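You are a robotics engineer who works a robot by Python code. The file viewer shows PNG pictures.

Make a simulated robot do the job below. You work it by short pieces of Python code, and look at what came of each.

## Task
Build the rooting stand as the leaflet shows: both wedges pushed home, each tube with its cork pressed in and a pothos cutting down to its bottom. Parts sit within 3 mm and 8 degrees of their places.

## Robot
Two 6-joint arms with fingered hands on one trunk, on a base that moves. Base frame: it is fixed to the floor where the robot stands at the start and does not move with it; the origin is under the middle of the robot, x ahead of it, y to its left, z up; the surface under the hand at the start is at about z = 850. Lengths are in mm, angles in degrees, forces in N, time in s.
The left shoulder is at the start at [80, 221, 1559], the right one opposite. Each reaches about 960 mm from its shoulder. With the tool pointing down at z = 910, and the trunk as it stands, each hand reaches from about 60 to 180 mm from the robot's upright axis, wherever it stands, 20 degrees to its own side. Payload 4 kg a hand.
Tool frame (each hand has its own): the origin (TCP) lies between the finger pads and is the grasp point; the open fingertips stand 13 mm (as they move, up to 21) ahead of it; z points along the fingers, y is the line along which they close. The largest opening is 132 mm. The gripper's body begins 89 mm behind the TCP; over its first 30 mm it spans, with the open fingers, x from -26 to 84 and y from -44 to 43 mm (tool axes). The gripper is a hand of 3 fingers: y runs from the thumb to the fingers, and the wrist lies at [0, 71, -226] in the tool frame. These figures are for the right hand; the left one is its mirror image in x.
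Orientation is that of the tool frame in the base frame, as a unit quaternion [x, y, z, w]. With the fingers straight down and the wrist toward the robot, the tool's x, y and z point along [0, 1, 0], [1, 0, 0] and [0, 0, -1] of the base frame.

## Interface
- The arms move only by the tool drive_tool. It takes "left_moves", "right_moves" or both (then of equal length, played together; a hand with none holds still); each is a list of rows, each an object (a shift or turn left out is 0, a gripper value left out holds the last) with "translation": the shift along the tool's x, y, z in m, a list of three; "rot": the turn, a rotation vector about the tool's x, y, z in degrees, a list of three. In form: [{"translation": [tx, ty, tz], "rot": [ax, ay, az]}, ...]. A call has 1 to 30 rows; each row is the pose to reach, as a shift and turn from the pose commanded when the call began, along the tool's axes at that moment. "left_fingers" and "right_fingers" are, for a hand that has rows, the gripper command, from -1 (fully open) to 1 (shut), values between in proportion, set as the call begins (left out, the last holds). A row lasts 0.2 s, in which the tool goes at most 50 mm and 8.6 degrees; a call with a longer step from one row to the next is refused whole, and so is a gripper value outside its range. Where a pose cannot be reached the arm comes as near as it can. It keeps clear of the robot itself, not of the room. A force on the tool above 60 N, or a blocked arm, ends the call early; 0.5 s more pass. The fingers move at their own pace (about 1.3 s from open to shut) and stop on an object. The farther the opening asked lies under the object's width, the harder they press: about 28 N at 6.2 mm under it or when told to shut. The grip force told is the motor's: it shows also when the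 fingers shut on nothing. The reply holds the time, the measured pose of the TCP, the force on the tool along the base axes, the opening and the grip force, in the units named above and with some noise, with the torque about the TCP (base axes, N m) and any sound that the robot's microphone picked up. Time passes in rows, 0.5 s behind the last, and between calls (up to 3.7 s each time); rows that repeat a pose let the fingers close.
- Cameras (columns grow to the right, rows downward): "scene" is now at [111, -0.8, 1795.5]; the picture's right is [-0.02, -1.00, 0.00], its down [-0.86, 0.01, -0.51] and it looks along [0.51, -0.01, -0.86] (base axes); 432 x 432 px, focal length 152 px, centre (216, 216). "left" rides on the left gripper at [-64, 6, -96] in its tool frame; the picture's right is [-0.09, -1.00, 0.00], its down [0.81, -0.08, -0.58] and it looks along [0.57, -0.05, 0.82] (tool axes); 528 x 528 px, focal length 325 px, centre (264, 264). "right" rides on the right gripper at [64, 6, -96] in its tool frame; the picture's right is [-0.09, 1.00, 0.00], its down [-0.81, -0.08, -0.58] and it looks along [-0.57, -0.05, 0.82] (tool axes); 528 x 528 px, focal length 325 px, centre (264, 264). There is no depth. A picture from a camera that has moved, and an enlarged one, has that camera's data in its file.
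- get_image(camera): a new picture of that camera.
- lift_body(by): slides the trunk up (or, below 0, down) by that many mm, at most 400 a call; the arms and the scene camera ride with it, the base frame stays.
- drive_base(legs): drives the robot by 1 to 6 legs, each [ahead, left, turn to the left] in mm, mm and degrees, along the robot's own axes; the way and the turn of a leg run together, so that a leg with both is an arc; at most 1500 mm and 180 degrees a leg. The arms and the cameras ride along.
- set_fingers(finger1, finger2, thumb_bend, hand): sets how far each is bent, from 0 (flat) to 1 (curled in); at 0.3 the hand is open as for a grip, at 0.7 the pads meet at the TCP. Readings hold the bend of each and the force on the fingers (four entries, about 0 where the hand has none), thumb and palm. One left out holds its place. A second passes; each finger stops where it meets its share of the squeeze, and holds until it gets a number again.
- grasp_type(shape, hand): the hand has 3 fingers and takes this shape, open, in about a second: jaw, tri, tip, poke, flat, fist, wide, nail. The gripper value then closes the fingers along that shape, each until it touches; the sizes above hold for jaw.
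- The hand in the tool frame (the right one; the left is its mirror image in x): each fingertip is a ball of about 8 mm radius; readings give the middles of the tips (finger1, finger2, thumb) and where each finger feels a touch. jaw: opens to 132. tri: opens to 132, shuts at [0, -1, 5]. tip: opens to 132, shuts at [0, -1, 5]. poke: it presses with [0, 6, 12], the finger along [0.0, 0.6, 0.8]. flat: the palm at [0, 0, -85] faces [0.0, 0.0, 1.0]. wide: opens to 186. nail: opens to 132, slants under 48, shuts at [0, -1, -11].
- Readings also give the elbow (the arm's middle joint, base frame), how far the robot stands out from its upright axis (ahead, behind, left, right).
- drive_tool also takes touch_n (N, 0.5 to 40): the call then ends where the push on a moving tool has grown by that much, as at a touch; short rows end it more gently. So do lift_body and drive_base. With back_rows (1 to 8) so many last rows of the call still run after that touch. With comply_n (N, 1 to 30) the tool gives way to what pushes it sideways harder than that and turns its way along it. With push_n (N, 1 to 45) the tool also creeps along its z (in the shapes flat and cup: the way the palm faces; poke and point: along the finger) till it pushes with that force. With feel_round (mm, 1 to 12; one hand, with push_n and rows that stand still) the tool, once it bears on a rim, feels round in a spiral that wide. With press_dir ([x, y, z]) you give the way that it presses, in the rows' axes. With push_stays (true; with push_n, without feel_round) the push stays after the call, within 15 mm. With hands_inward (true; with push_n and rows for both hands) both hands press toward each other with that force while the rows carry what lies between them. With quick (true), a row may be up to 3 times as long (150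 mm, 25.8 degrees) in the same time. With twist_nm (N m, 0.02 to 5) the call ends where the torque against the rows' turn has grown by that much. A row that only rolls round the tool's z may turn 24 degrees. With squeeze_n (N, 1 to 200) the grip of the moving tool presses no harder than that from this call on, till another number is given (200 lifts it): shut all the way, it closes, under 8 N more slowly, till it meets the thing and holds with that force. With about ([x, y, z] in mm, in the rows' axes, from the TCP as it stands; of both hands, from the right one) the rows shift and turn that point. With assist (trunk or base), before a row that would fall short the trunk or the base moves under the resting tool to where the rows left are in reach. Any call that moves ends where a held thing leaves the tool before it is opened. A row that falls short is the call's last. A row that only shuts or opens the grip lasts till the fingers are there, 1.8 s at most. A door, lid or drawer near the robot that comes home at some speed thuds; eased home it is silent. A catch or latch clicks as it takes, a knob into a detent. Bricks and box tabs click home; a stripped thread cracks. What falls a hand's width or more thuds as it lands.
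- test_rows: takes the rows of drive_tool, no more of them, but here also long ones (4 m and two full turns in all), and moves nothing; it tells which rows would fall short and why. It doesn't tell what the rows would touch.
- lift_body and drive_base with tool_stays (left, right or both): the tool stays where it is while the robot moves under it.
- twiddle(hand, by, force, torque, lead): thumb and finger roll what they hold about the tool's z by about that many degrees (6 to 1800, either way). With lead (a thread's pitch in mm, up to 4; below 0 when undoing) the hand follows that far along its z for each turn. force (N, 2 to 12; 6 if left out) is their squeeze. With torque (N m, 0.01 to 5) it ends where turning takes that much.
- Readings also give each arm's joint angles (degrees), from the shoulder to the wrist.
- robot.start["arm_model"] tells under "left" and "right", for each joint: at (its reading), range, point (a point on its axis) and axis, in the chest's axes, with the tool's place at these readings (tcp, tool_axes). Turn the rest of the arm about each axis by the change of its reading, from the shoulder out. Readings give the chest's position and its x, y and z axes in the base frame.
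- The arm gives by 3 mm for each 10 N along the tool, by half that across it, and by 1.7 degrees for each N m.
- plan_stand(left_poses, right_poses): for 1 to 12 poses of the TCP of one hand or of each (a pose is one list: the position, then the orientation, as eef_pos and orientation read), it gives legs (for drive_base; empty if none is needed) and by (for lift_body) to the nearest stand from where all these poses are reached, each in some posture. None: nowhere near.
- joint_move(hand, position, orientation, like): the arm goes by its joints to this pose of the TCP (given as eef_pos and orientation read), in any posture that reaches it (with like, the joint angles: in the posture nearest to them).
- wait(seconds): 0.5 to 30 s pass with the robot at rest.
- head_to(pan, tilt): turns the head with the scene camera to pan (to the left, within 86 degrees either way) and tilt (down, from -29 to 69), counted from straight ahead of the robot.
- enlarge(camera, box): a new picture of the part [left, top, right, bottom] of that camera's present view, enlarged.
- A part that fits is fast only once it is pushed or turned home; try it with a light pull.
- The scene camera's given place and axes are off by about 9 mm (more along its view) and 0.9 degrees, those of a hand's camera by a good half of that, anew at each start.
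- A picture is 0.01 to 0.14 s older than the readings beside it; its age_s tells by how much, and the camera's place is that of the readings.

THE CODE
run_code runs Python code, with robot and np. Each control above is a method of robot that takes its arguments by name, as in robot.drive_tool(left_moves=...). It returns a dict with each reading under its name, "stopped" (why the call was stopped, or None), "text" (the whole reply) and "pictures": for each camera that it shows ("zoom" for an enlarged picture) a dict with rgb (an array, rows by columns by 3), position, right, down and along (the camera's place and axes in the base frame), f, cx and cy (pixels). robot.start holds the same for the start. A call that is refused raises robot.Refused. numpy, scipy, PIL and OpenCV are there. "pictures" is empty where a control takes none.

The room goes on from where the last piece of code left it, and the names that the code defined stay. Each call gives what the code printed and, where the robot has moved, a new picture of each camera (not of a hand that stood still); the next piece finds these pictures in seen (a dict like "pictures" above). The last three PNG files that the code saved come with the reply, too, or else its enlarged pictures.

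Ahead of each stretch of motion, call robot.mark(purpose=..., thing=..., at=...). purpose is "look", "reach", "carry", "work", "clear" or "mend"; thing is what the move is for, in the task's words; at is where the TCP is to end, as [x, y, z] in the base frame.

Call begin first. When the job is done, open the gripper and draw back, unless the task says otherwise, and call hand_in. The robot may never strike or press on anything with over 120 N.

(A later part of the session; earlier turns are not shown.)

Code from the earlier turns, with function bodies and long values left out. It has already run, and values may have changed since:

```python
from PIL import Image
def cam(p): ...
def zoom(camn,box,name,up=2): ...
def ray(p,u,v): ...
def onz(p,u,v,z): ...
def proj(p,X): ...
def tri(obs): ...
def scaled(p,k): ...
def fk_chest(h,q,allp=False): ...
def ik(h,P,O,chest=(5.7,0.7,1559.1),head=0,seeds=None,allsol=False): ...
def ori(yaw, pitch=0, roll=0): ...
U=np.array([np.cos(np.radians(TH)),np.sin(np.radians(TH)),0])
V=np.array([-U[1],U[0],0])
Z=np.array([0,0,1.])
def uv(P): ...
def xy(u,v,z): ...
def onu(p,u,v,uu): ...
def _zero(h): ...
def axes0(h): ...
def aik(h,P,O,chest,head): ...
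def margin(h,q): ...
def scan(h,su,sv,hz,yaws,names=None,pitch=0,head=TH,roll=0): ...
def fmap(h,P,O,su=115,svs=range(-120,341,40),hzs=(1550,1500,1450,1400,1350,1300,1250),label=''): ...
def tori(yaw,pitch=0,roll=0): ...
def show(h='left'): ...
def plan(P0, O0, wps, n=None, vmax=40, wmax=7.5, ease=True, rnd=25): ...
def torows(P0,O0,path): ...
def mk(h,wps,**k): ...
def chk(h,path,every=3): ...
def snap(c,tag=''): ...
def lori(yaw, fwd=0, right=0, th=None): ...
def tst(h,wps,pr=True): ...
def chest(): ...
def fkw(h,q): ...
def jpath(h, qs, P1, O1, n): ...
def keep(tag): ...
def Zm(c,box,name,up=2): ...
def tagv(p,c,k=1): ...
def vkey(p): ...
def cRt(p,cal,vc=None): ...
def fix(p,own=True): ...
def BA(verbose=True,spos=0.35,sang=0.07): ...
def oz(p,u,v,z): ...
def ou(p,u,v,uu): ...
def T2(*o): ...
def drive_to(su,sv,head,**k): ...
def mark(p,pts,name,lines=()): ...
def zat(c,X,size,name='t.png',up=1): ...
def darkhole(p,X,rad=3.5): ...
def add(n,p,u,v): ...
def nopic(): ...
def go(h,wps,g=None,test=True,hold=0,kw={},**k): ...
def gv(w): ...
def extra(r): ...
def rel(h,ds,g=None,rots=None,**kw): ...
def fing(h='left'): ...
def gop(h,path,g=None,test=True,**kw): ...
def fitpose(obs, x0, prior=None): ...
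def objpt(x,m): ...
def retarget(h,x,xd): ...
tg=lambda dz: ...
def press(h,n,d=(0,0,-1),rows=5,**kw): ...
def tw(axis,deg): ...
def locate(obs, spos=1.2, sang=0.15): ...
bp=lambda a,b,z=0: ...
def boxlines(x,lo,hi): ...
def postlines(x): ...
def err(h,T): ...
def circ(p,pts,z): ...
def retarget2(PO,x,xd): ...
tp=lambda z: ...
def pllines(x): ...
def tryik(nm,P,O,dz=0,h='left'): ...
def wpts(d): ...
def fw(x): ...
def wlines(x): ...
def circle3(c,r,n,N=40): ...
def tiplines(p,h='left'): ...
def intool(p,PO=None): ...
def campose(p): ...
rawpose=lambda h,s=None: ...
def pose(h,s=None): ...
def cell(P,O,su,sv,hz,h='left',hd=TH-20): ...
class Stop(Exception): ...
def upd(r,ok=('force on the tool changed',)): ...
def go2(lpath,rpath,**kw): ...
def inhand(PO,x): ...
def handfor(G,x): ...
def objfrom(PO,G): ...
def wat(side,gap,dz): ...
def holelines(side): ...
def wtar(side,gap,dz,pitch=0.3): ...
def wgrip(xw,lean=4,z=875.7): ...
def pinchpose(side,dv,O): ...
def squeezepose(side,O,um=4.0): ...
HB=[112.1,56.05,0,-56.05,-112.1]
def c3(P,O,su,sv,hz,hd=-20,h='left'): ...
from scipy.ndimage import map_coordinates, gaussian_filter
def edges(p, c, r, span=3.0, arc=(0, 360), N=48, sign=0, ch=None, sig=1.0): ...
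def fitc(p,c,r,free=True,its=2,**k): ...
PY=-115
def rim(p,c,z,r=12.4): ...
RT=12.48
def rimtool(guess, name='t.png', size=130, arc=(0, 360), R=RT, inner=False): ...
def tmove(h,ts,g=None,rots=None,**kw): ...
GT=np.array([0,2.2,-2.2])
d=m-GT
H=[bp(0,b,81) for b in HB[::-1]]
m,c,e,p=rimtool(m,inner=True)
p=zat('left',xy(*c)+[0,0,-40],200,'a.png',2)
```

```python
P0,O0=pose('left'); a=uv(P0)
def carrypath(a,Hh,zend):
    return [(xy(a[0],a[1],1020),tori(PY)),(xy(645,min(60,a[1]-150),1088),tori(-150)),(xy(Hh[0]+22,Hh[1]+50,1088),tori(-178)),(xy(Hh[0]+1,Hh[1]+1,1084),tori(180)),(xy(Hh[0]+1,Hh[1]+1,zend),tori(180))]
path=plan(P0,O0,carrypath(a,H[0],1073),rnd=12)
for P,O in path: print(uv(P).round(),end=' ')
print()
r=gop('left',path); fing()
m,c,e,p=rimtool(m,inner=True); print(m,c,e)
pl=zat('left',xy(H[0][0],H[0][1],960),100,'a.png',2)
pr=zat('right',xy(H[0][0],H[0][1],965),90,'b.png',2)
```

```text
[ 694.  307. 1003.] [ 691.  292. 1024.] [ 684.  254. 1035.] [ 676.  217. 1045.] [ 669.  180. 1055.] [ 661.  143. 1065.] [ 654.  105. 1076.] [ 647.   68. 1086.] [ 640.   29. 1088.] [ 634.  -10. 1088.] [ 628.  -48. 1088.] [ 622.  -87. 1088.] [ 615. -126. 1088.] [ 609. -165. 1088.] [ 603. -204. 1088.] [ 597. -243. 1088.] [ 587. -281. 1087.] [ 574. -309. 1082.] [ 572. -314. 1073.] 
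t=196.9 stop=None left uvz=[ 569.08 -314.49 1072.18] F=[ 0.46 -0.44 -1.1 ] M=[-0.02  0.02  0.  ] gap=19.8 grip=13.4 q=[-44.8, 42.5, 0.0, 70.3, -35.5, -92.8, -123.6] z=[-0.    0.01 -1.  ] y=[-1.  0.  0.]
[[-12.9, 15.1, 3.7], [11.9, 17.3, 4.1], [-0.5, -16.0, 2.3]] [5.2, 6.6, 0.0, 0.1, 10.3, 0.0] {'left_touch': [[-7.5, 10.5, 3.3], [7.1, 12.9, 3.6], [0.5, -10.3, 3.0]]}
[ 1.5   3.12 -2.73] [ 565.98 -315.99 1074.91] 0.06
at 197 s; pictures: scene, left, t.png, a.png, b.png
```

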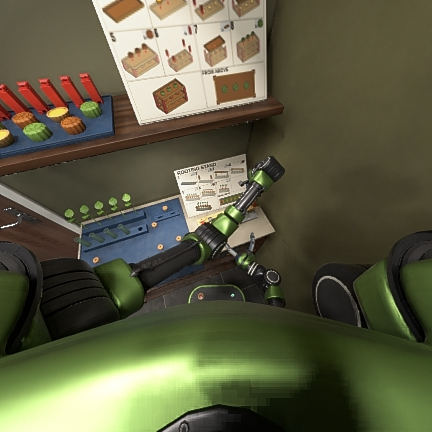

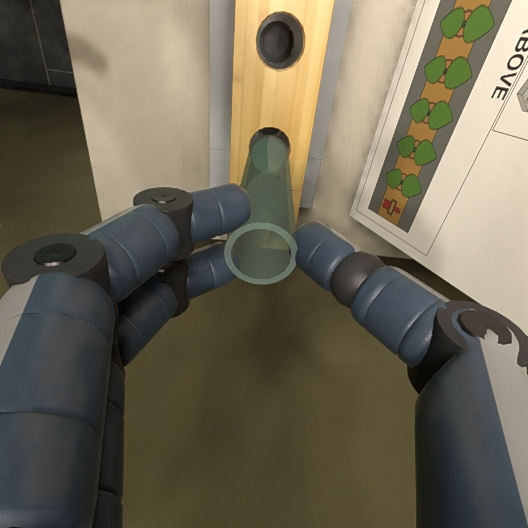

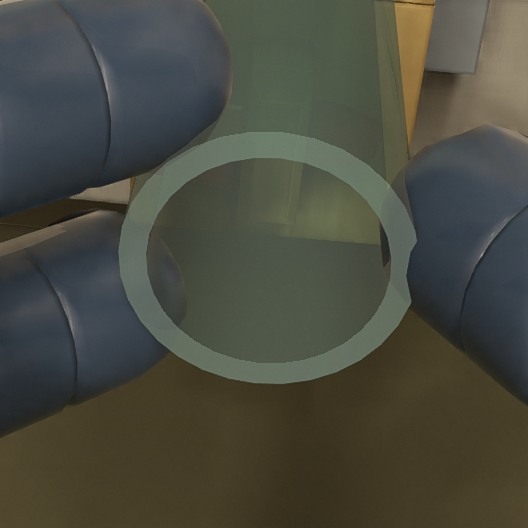

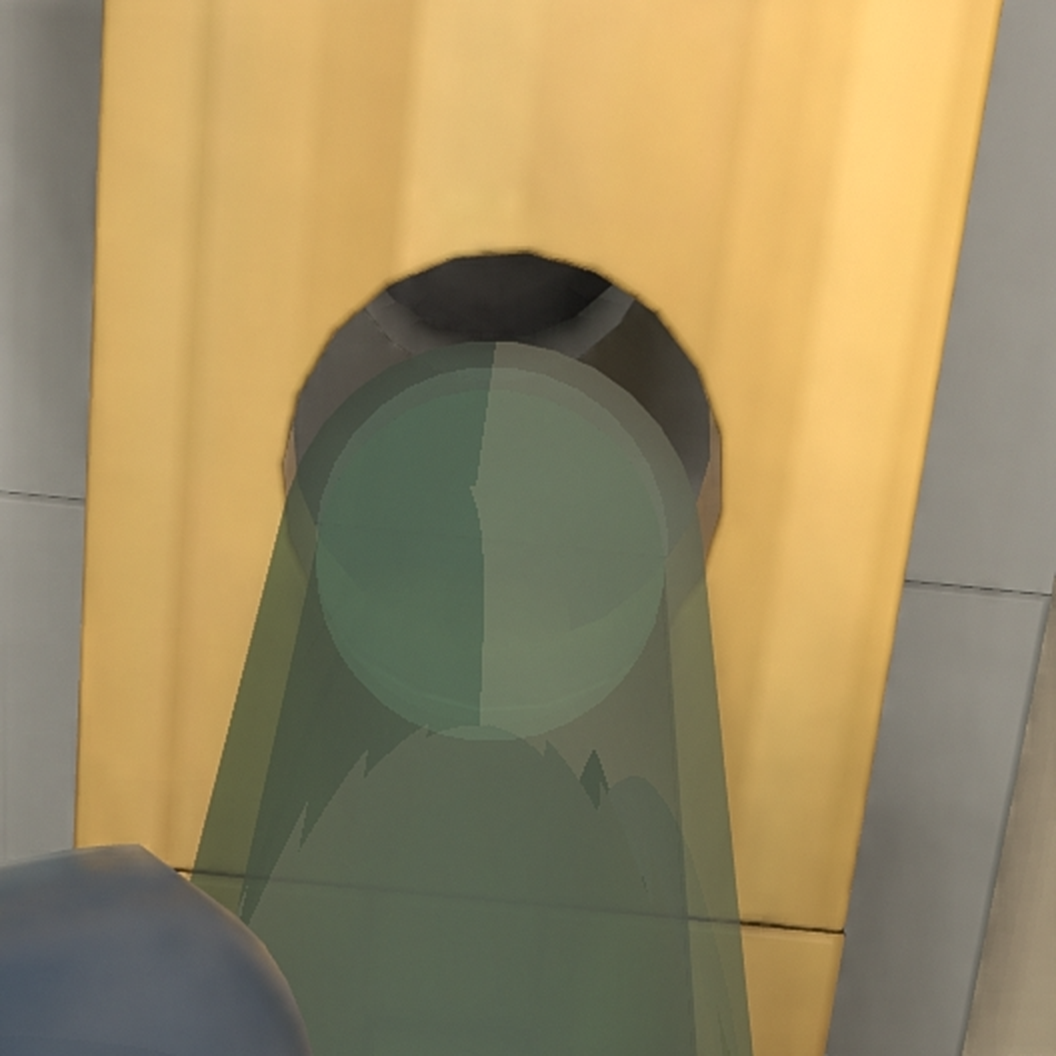

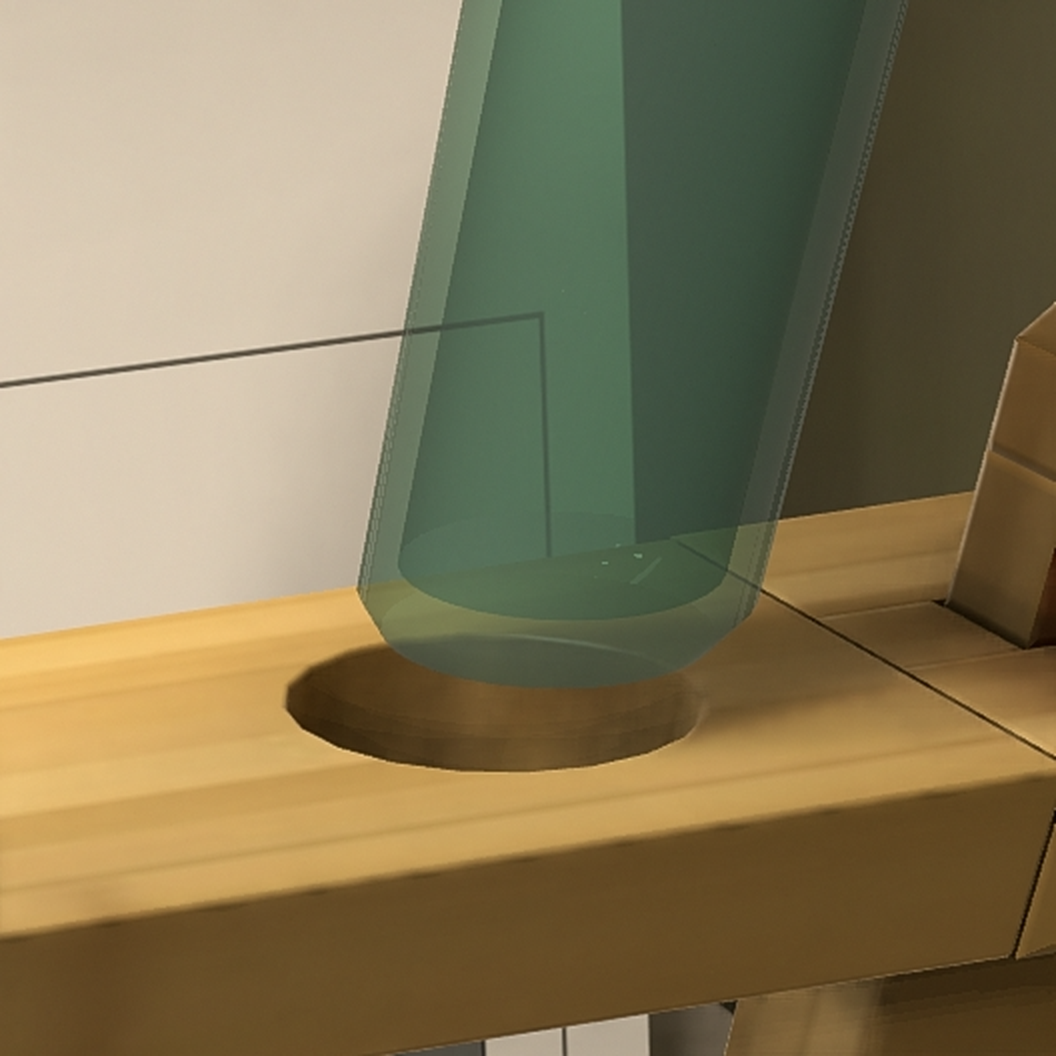

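```python
def sil(p,A,B,R,span=4.0,ns=14,sig=0.8):
    # sideways offsets of a cylinder's axis at A and B (table coordinates), seen in view p
    q=fix(p); cam=uv(q['position']); A=np.array(A,float); B=np.array(B,float); ax=(B-A)/np.linalg.norm(B-A)
    w=A-cam; w-=ax*(w@ax); D=np.linalg.norm(w); n=np.cross(ax,w/D); Re=R/np.sqrt(1-(R/D)**2)
    g=gaussian_filter(p['rgb'].astype(float),(sig,sig,0)); st=0.05; s=np.arange(-Re-span-1,Re+span+1,st); ts=np.linspace(0,1,ns); G=[]
    for t in ts:
        X=(A+(B-A)*t)[None]+s[:,None]*n; px=proj(q,X@np.array([U,V,Z]))
        pr=np.stack([map_coordinates(g[...,k],[px[:,1]-.5,px[:,0]-.5],order=1,mode='nearest') for k in range(3)],1)
        d=np.linalg.norm(np.gradient(pr,axis=0),axis=1); G.append(np.sqrt(gaussian_filter(d,2)))
    G=np.array(G); best=(-1,)
    for k in np.linspace(0.985,1.015,5):
      for o0 in np.arange(-span,span,0.1):
        o1=np.arange(-span,span,0.1); off=o0+(o1[:,None]-o0)*ts[None]
        sc=sum(G[np.arange(ns)[None],np.round((off+sg*Re*k-s[0])/st).astype(int)] for sg in(-1,1)).mean(1); i=sc.argmax()
        if sc[i]>best[0]: best=(sc[i],o0,o1[i],k)
    _,o0,o1,k=best
    return n,o0,o1,k,[[xy(*(A+n*(o0+sg*Re*k))),xy(*(B+n*(o1+sg*Re*k)))] for sg in(-1,1)]
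def tubeview(Hh,m,nm=True):
    P0,O0=pose('left'); top=uv(P0+O0@m); zb=top[2]-112
    out=[]
    for cam,size,za,zb2,name in(('left',130,5,45,'a.png'),('right',150,8,42,'b.png')):
        p=zat(cam,xy(Hh[0],Hh[1],(zb+20 if cam=='left' else zb+15)),size,name,2)
        A=np.array([Hh[0],Hh[1],max(zb+za,957)]); B=np.array([Hh[0],Hh[1],max(zb+za,957)+zb2-za])
        n,o0,o1,k,L=sil(p,A,B,RT,span=5)
        arc=(-10,190) if cam=='left' else (60,260)
        c,rr,e,E=fitc(p,Hh,13.2,free=False,sign=1,span=3.5,arc=arc,ch=(1,0.3,-0.5),its=3)
        mark(p,[],name,L+[circle3(xy(*c),13.2,Z)])
        out.append((n,o0,o1,A,B,c)); print(cam,'n',n,'off',round(o0,1),round(o1,1),'k',round(k,3),'hole',c-Hh,round(e,2))
    return out,top
out,top=tubeview(H[0],m); print(top)
```

```text
left n [ 0.99  0.16 -0.  ] off -3.4 -1.3 k 1.015 hole [1.75 5.84 0.  ] 0.25
Traceback (most recent call last):
  File "code133", line 30, in <module>
    out,top=tubeview(H[0],m); print(top)
            ~~~~~~~~^^^^^^^^
  File "code133", line 26, in tubeview
    c,rr,e,E=fitc(p,Hh,13.2,free=False,sign=1,span=3.5,arc=arc,ch=(1,0.3,-0.5),its=3)
             ~~~~^^^^^^^^^^^^^^^^^^^^^^^^^^^^^^^^^^^^^^^^^^^^^^^^^^^^^^^^^^^^^^^^^^^^
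  File "code120", line 20, in fitc
    s=least_squares(f,[c[0],c[1],rr],loss='cauchy',f_scale=0.25); c[:2]=s.x[:2]; rr=s.x[2] if free else r
  File "code120", line 19, in <lambda>
    f=lambda x:np.hypot(E[:,0]-x[0],E[:,1]-x[1])-(x[2] if free else r)
                        ~^^^^^
IndexError: too many indices for array: array is 1-dimensional, but 2 were indexed
at 197 s; pictures: a.png, b.png
```

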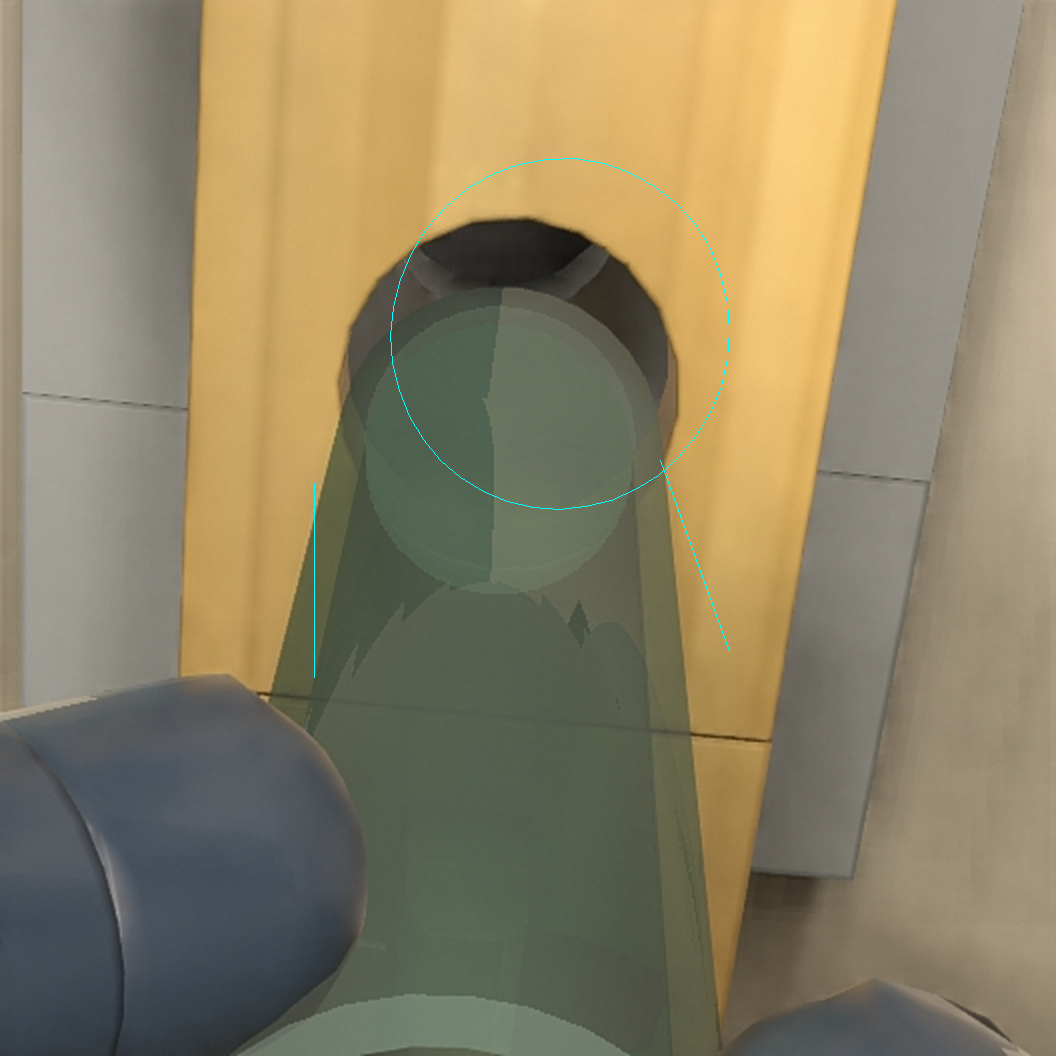

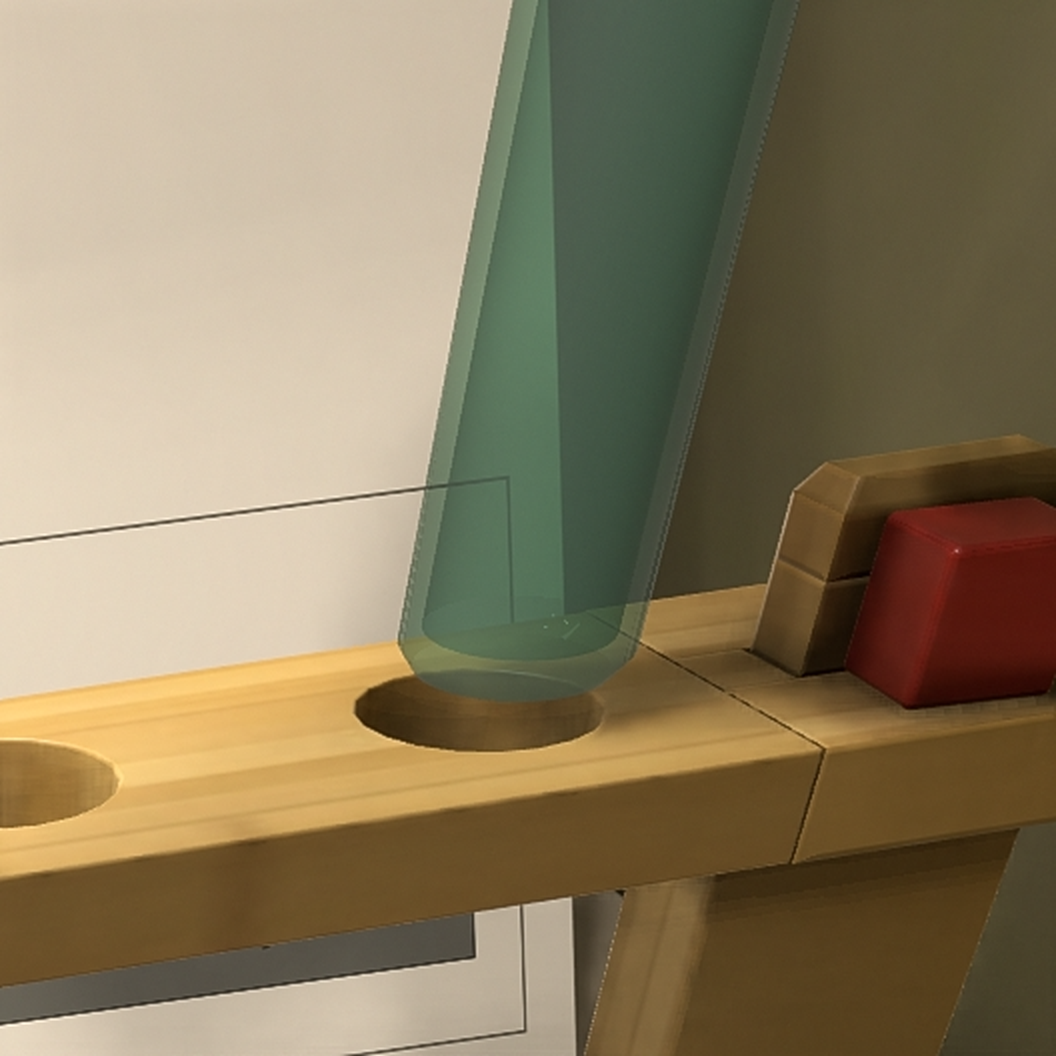

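```python
def zat2(c,X,size,name='t.png',up=2):
    p=zat(c,X,size,name,up); p['rgb']=np.array(Image.open(name).convert('RGB')); return p
def tubeview(Hh,m,LT=112):
    P0,O0=pose('left'); top=uv(P0+O0@m); zb=top[2]-LT
    out=[]
    for cam,size,za,zb2,name in(('left',130,5,45,'a.png'),('right',150,4,42,'b.png')):
        z0=max(zb+za,957); p=zat2(cam,xy(Hh[0],Hh[1],z0+15),size,name,2)
        A=np.array([Hh[0],Hh[1],z0]); B=np.array([Hh[0],Hh[1],z0+zb2-za])
        n,o0,o1,k,L=sil(p,A,B,RT,span=6,sig=1.2)
        arc=(10,170) if cam=='left' else (60,250)
        c,rr,e,E=fitc(p,Hh,13.2,free=False,sign=1,span=3.5,arc=arc,ch=(1,0.3,-0.5),its=3,sig=1.5)
        mark(p,[],name,L+[circle3(xy(*c),13.2,Z)])
        out.append((n,o0,o1,A,B,c)); print(cam,'n',n,'off',round(o0,1),round(o1,1),'k',round(k,3),'hole',c-Hh,round(e,2))
    N=np.array([o[0][:2] for o in out])
    sl=np.linalg.solve(N,[(o[2]-o[1])/(o[4][2]-o[3][2]) for o in out])
    at=np.linalg.solve(N,[o[1]-(o[2]-o[1])/(o[4][2]-o[3][2])*(o[3][2]-zb)-o[0]@(o[5]-Hh) for o in out])
    print('foot off the hole',at,'top off the foot',sl*LT,'top by rim',top-Hh,'foot z',round(zb,1))
    return at,sl,top,out
at,sl,top,out=tubeview(H[0],m)
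```

```text
left n [ 0.99  0.16 -0.  ] off -2.9 -4.0 k 1.0 hole [-1.77  1.25  0.  ] 0.05
right n [ 0.5   0.87 -0.  ] off -2.3 -2.7 k 1.0 hole [ 2.78 -1.08  0.  ] 0.08
foot off the hole [-0.79 -2.68] top off the foot [-3.2  0.5] top by rim [ -5.36  -1.19 121.46] foot z 962.9
at 197 s; pictures: a.png, b.png
```

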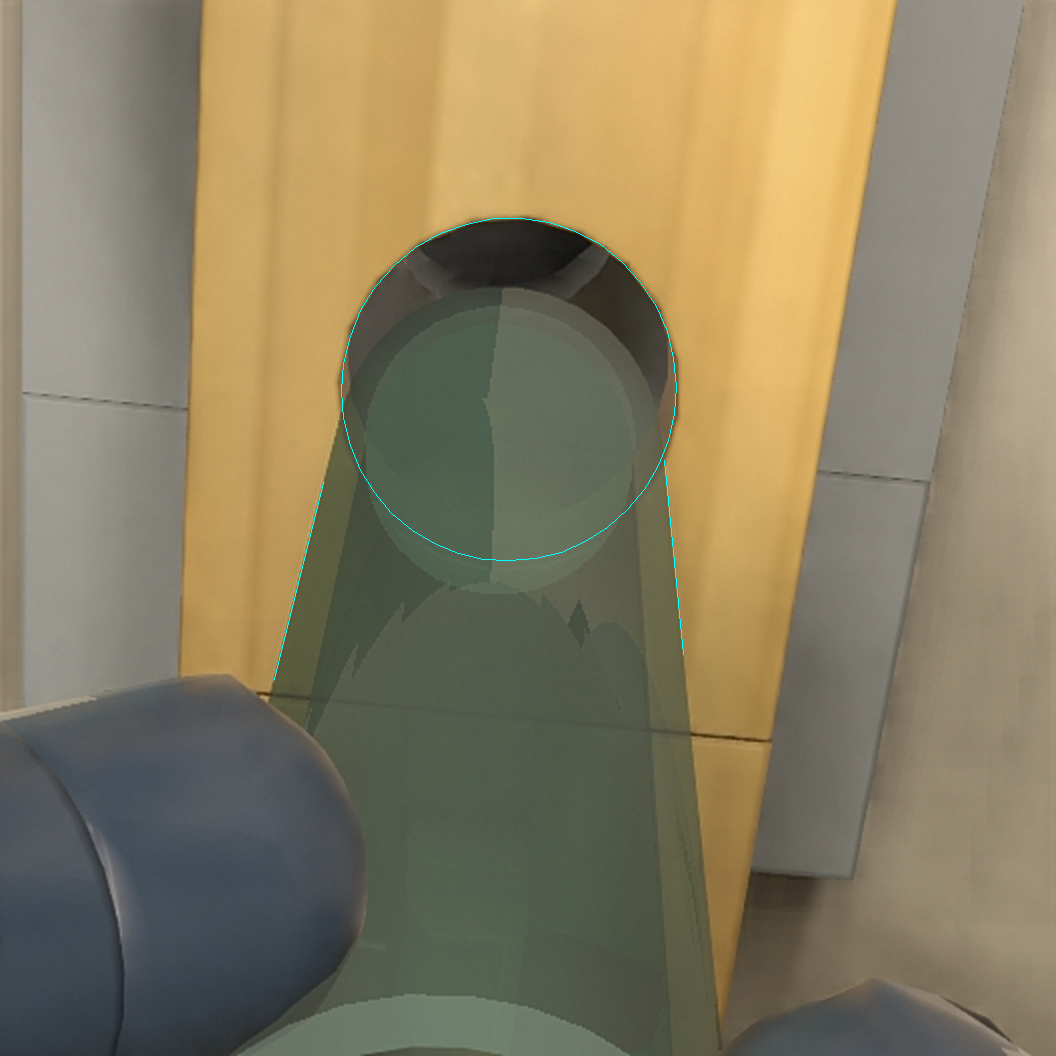

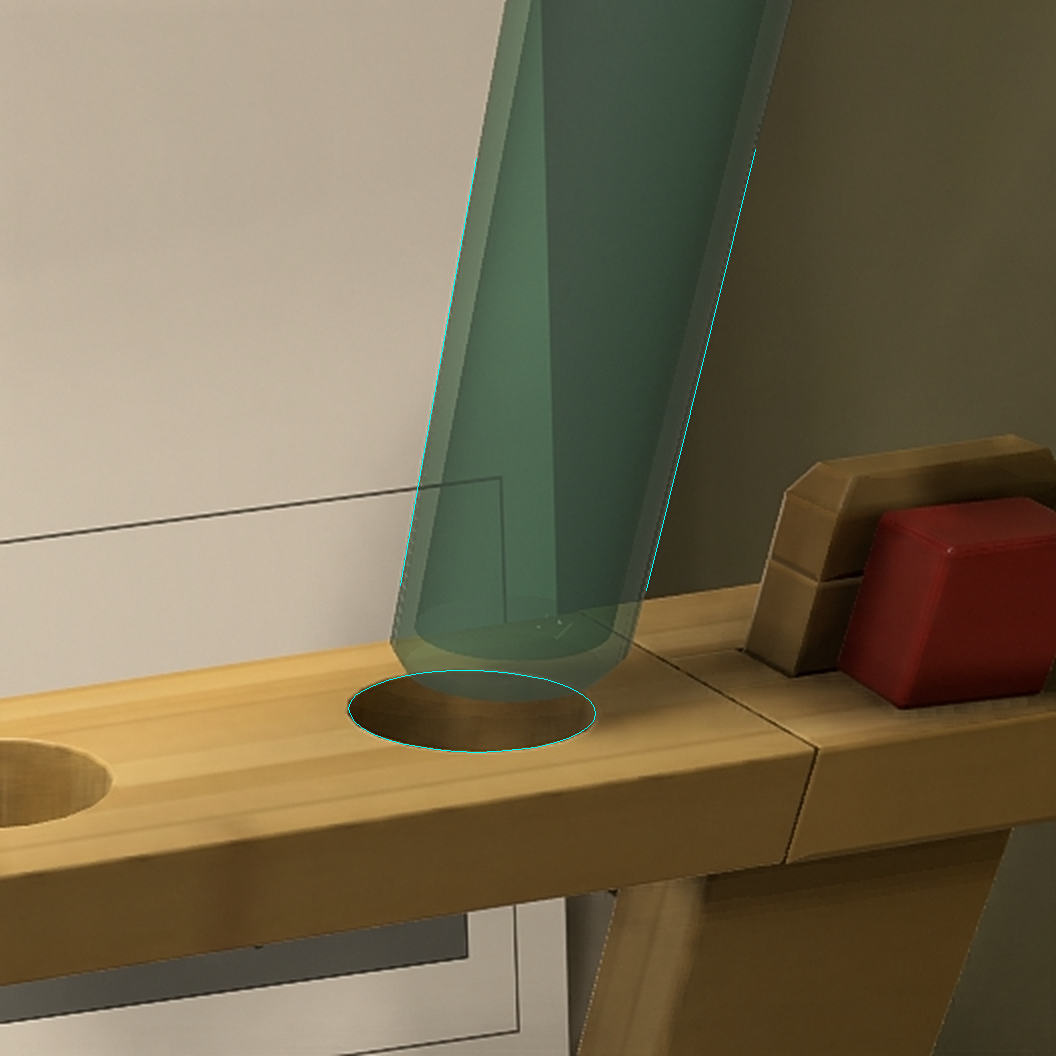

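```python
def insert(at,sl,depth,LT=112,touch=3.0):
    d=np.r_[-at-sl*LT,0]; rot=np.degrees([sl[1],-sl[0],0])
    zs=[-0.5,-3]+list(np.arange(-8,-depth,-5.0))+[-depth]
    return rel('left',[d+[0,0,z] for z in zs],rots=[rot]*len(zs),touch_n=touch)
r=insert(at,sl,101); fing()
m,c,e,p=rimtool(m,inner=True); print(m,c,e)
pr=zat2('right',xy(H[0][0],H[0][1],925),190,'b.png',2)
```

```text
t=198.5 stop=stopped in row 5 (left hand): the force on the tool changed by as much as was asked; the commanded pose now lies on the row's line, as far along as the tool got left uvz=[ 574.99 -314.37 1062.16] F=[-0.45  0.34  0.3 ] M=[0.01 0.   0.  ] gap=20.3 grip=13.3 q=[-43.9, 43.0, 0.0, 68.3, -34.0, -92.0, -123.5] z=[-0.03  0.01 -1.  ] y=[-1.    0.    0.03]
  > stopped in row 5 (left hand): the force on the tool changed by as much as was asked; the commanded pose now lies on the row's line, as far along as the tool got
[[-12.4, 13.1, 4.7], [11.9, 17.3, 4.1], [-0.5, -16.0, 2.3]] [5.1, 6.7, 0.0, 0.0, 10.1, 0.0] {'left_touch': [[-7.3, 10.6, 4.2], [8.5, 11.9, 3.7], [1.3, -10.2, 3.1]]}
[ 1.77  2.74 -2.67] [ 572.33 -316.16 1064.9 ] 0.04
at 198 s; pictures: scene, left, t.png, b.png
```

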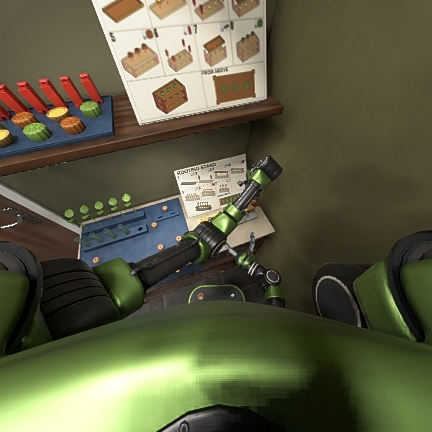

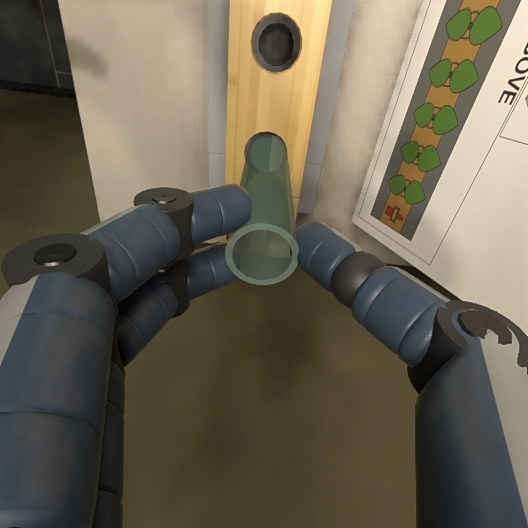

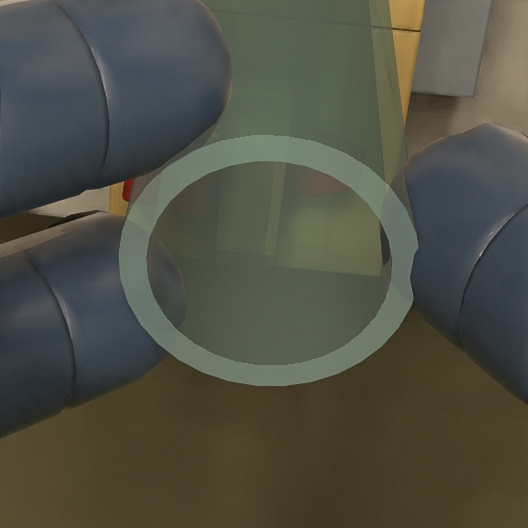

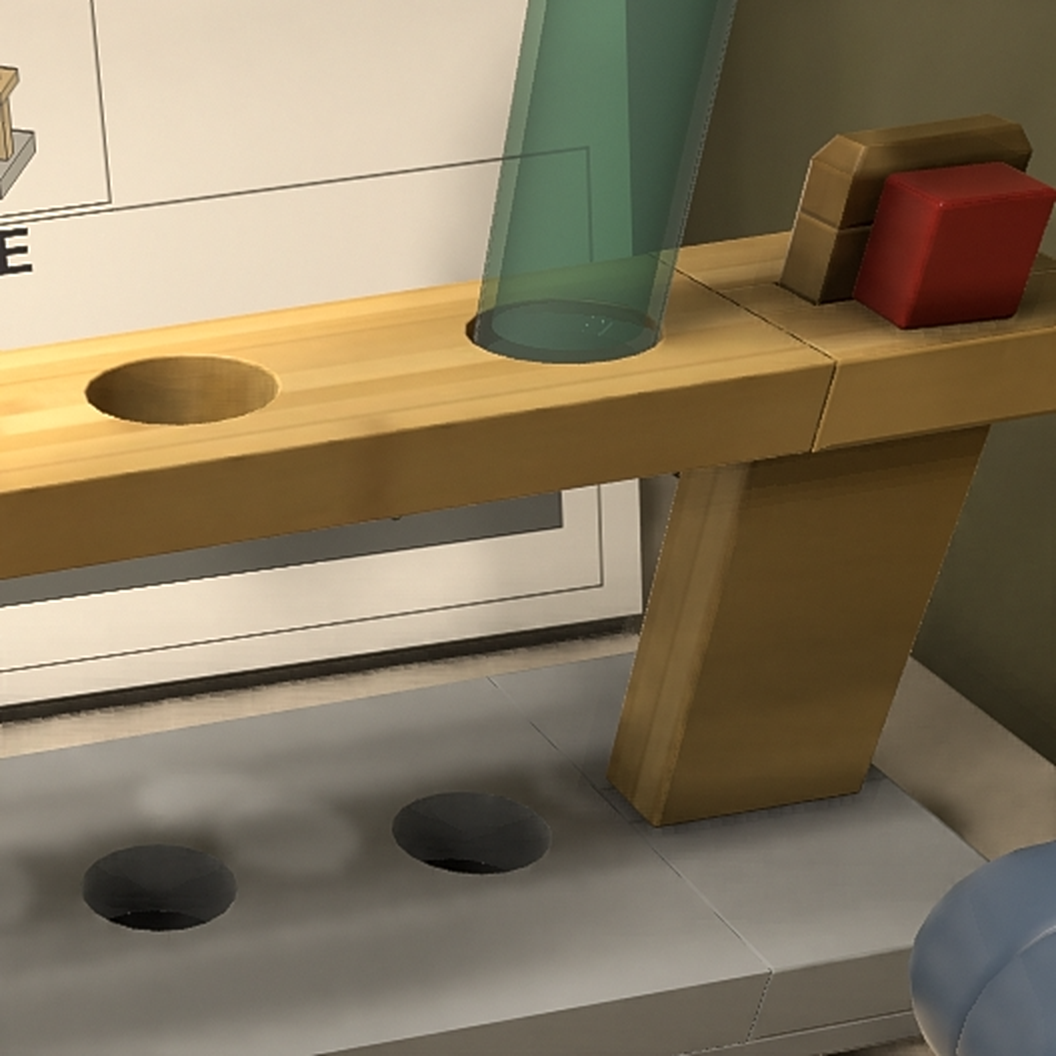

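```python
at,sl,top,out=tubeview(H[0],m,LT=115)
```

```text
left n [ 1.    0.02 -0.  ] off -0.2 0.2 k 1.0 hole [-1.23  0.93  0.  ] 0.04
right n [ 0.5   0.87 -0.  ] off 0.6 0.5 k 1.0 hole [ 2.56 -0.18  0.  ] 0.09
foot off the hole [ 0.96 -1.14] top off the foot [ 1.17 -1.03] top by rim [  0.99  -1.36 111.45] foot z 949.9
at 198 s; pictures: a.png, b.png
```

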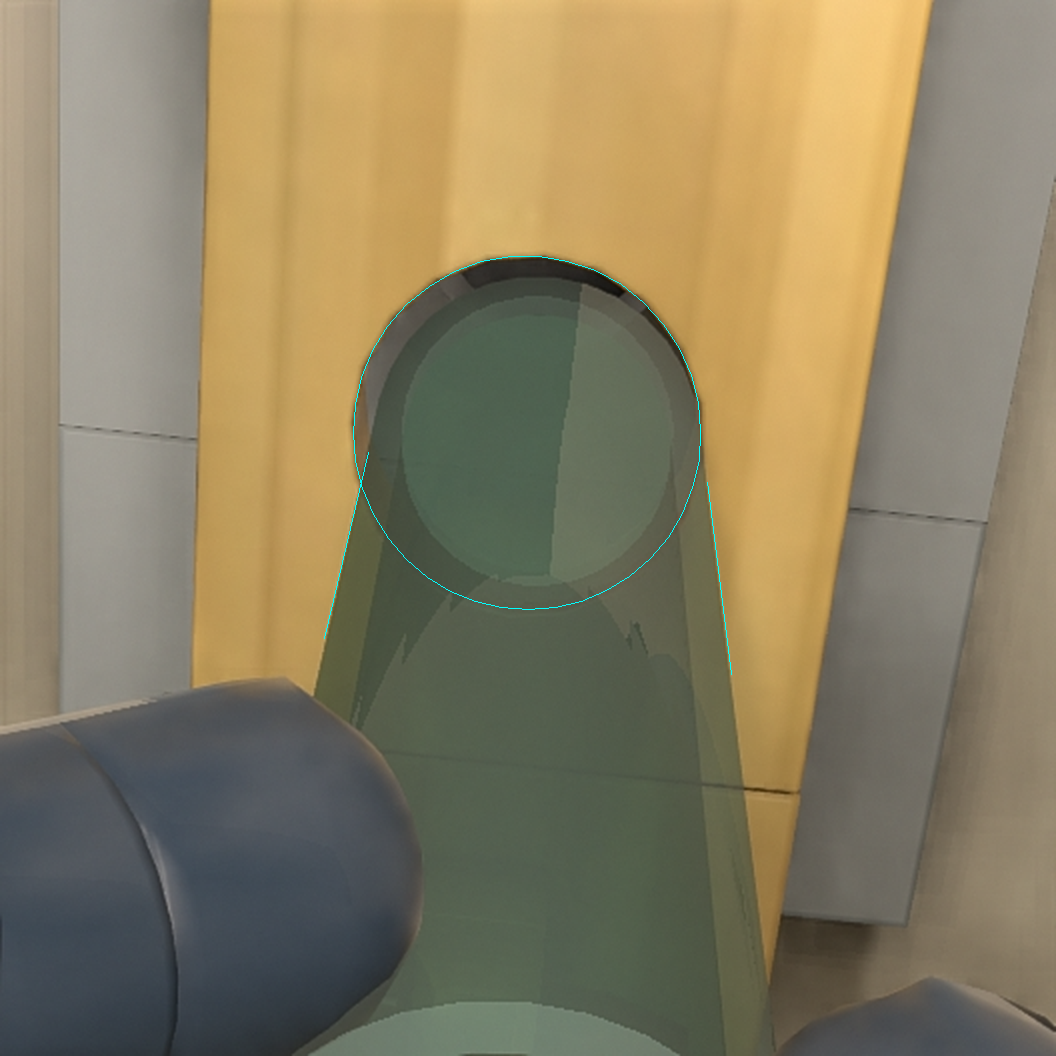

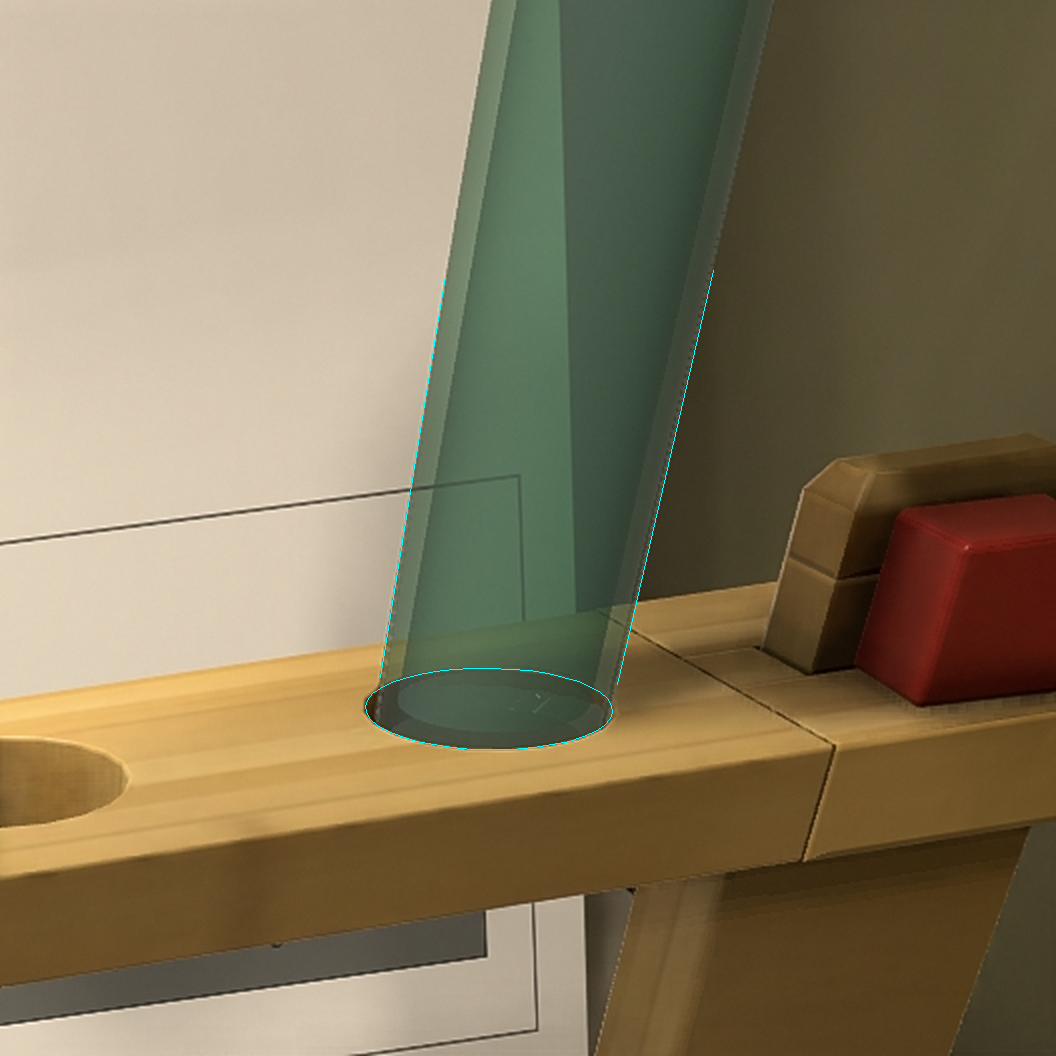

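```python
r=insert(at,sl*0.7,94,LT=115,touch=3.5); fing()
m,c,e,p=rimtool(m,inner=True); print(m,c,e)
pr=zat2('right',xy(H[0][0],H[0][1],925),190,'b.png',2)
```

```text
t=199.7 stop=stopped in row 4 (left hand): the force on the tool changed by as much as was asked; the commanded pose now lies on the row's line, as far along as the tool got left uvz=[ 573.32 -310.99 1062.17] F=[0.08 0.92 0.4 ] M=[-0.03  0.02  0.01] gap=20.3 grip=12.9 q=[-44.1, 42.2, 0.0, 69.5, -34.4, -92.2, -123.6] z=[-0.02  0.01 -1.  ] y=[-1.    0.    0.02]
  > stopped in row 4 (left hand): the force on the tool changed by as much as was asked; the commanded pose now lies on the row's line, as far along as the tool got
[[-12.4, 13.1, 4.7], [11.9, 17.3, 4.1], [-0.5, -16.0, 2.3]] [5.4, 7.2, 0.0, 0.1, 10.6, 0.0] {'left_touch': [[-6.8, 10.8, 4.6], [8.2, 12.5, 3.9], [0.9, -10.5, 3.5]]}
[ 1.15  2.75 -3.81] [ 570.65 -312.17 1066.03] 0.03
at 200 s; pictures: scene, t.png, b.png
```

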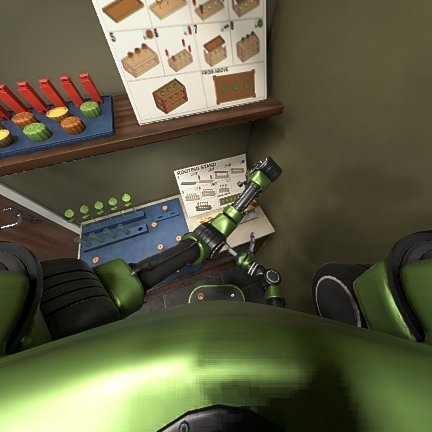

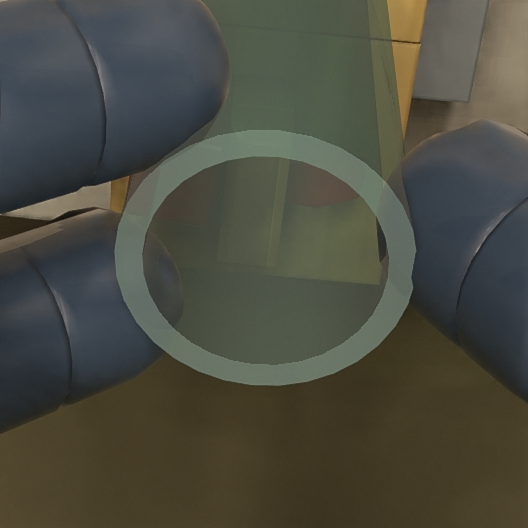

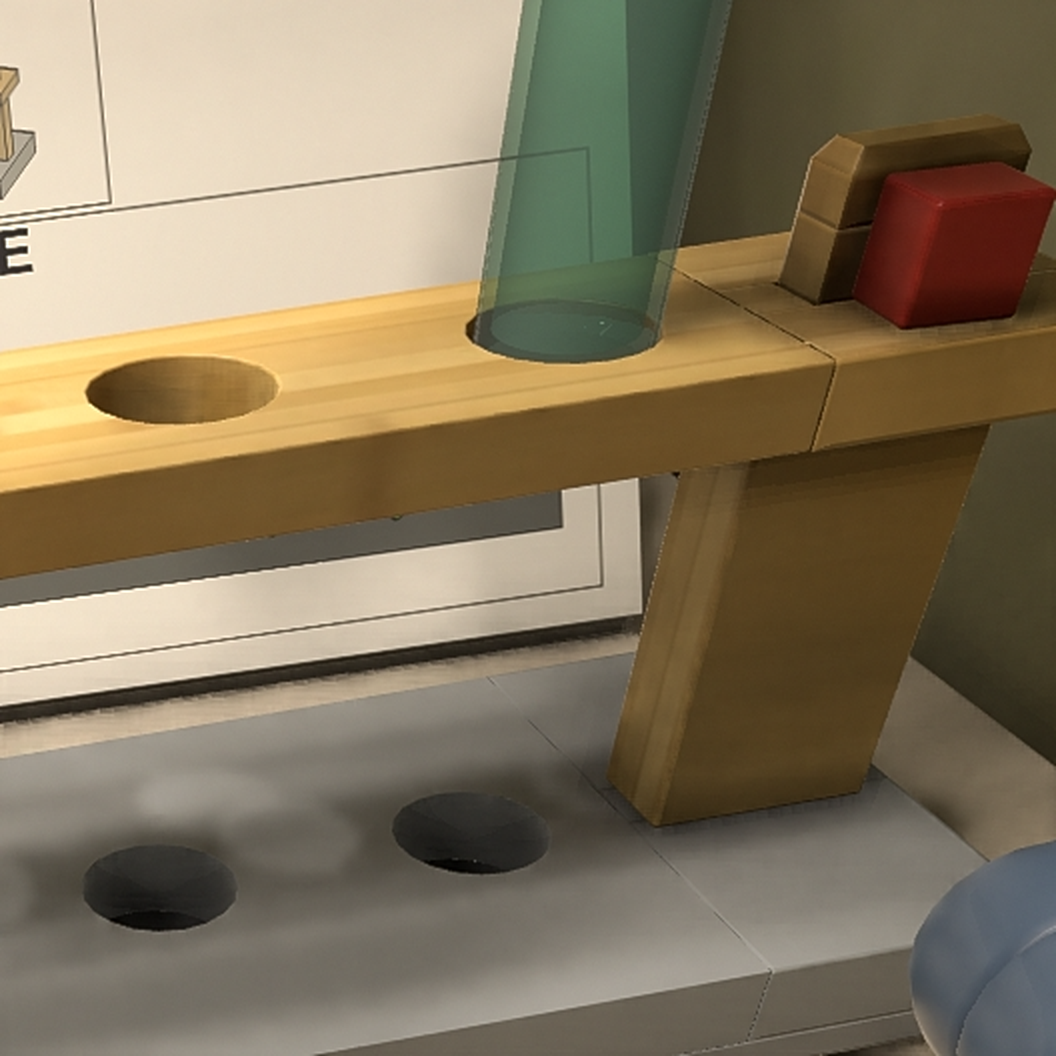

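```python
at,sl,top,out=tubeview(H[0],m,LT=115)
pr=zat2('right',xy(H[0][0],H[0][1],955),56,'c.png',2)
```

```text
left n [ 1.    0.06 -0.  ] off 0.1 -0.2 k 1.015 hole [-0.67  1.51  0.  ] 0.06
right n [ 0.5   0.87 -0.  ] off 0.8 1.1 k 1.0 hole [ 2.66 -0.12  0.  ] 0.1
foot off the hole [ 0.79 -1.01] top off the foot [-0.97  1.61] top by rim [ -0.69   2.63 112.58] foot z 951.0
at 200 s; pictures: a.png, b.png, c.png
```

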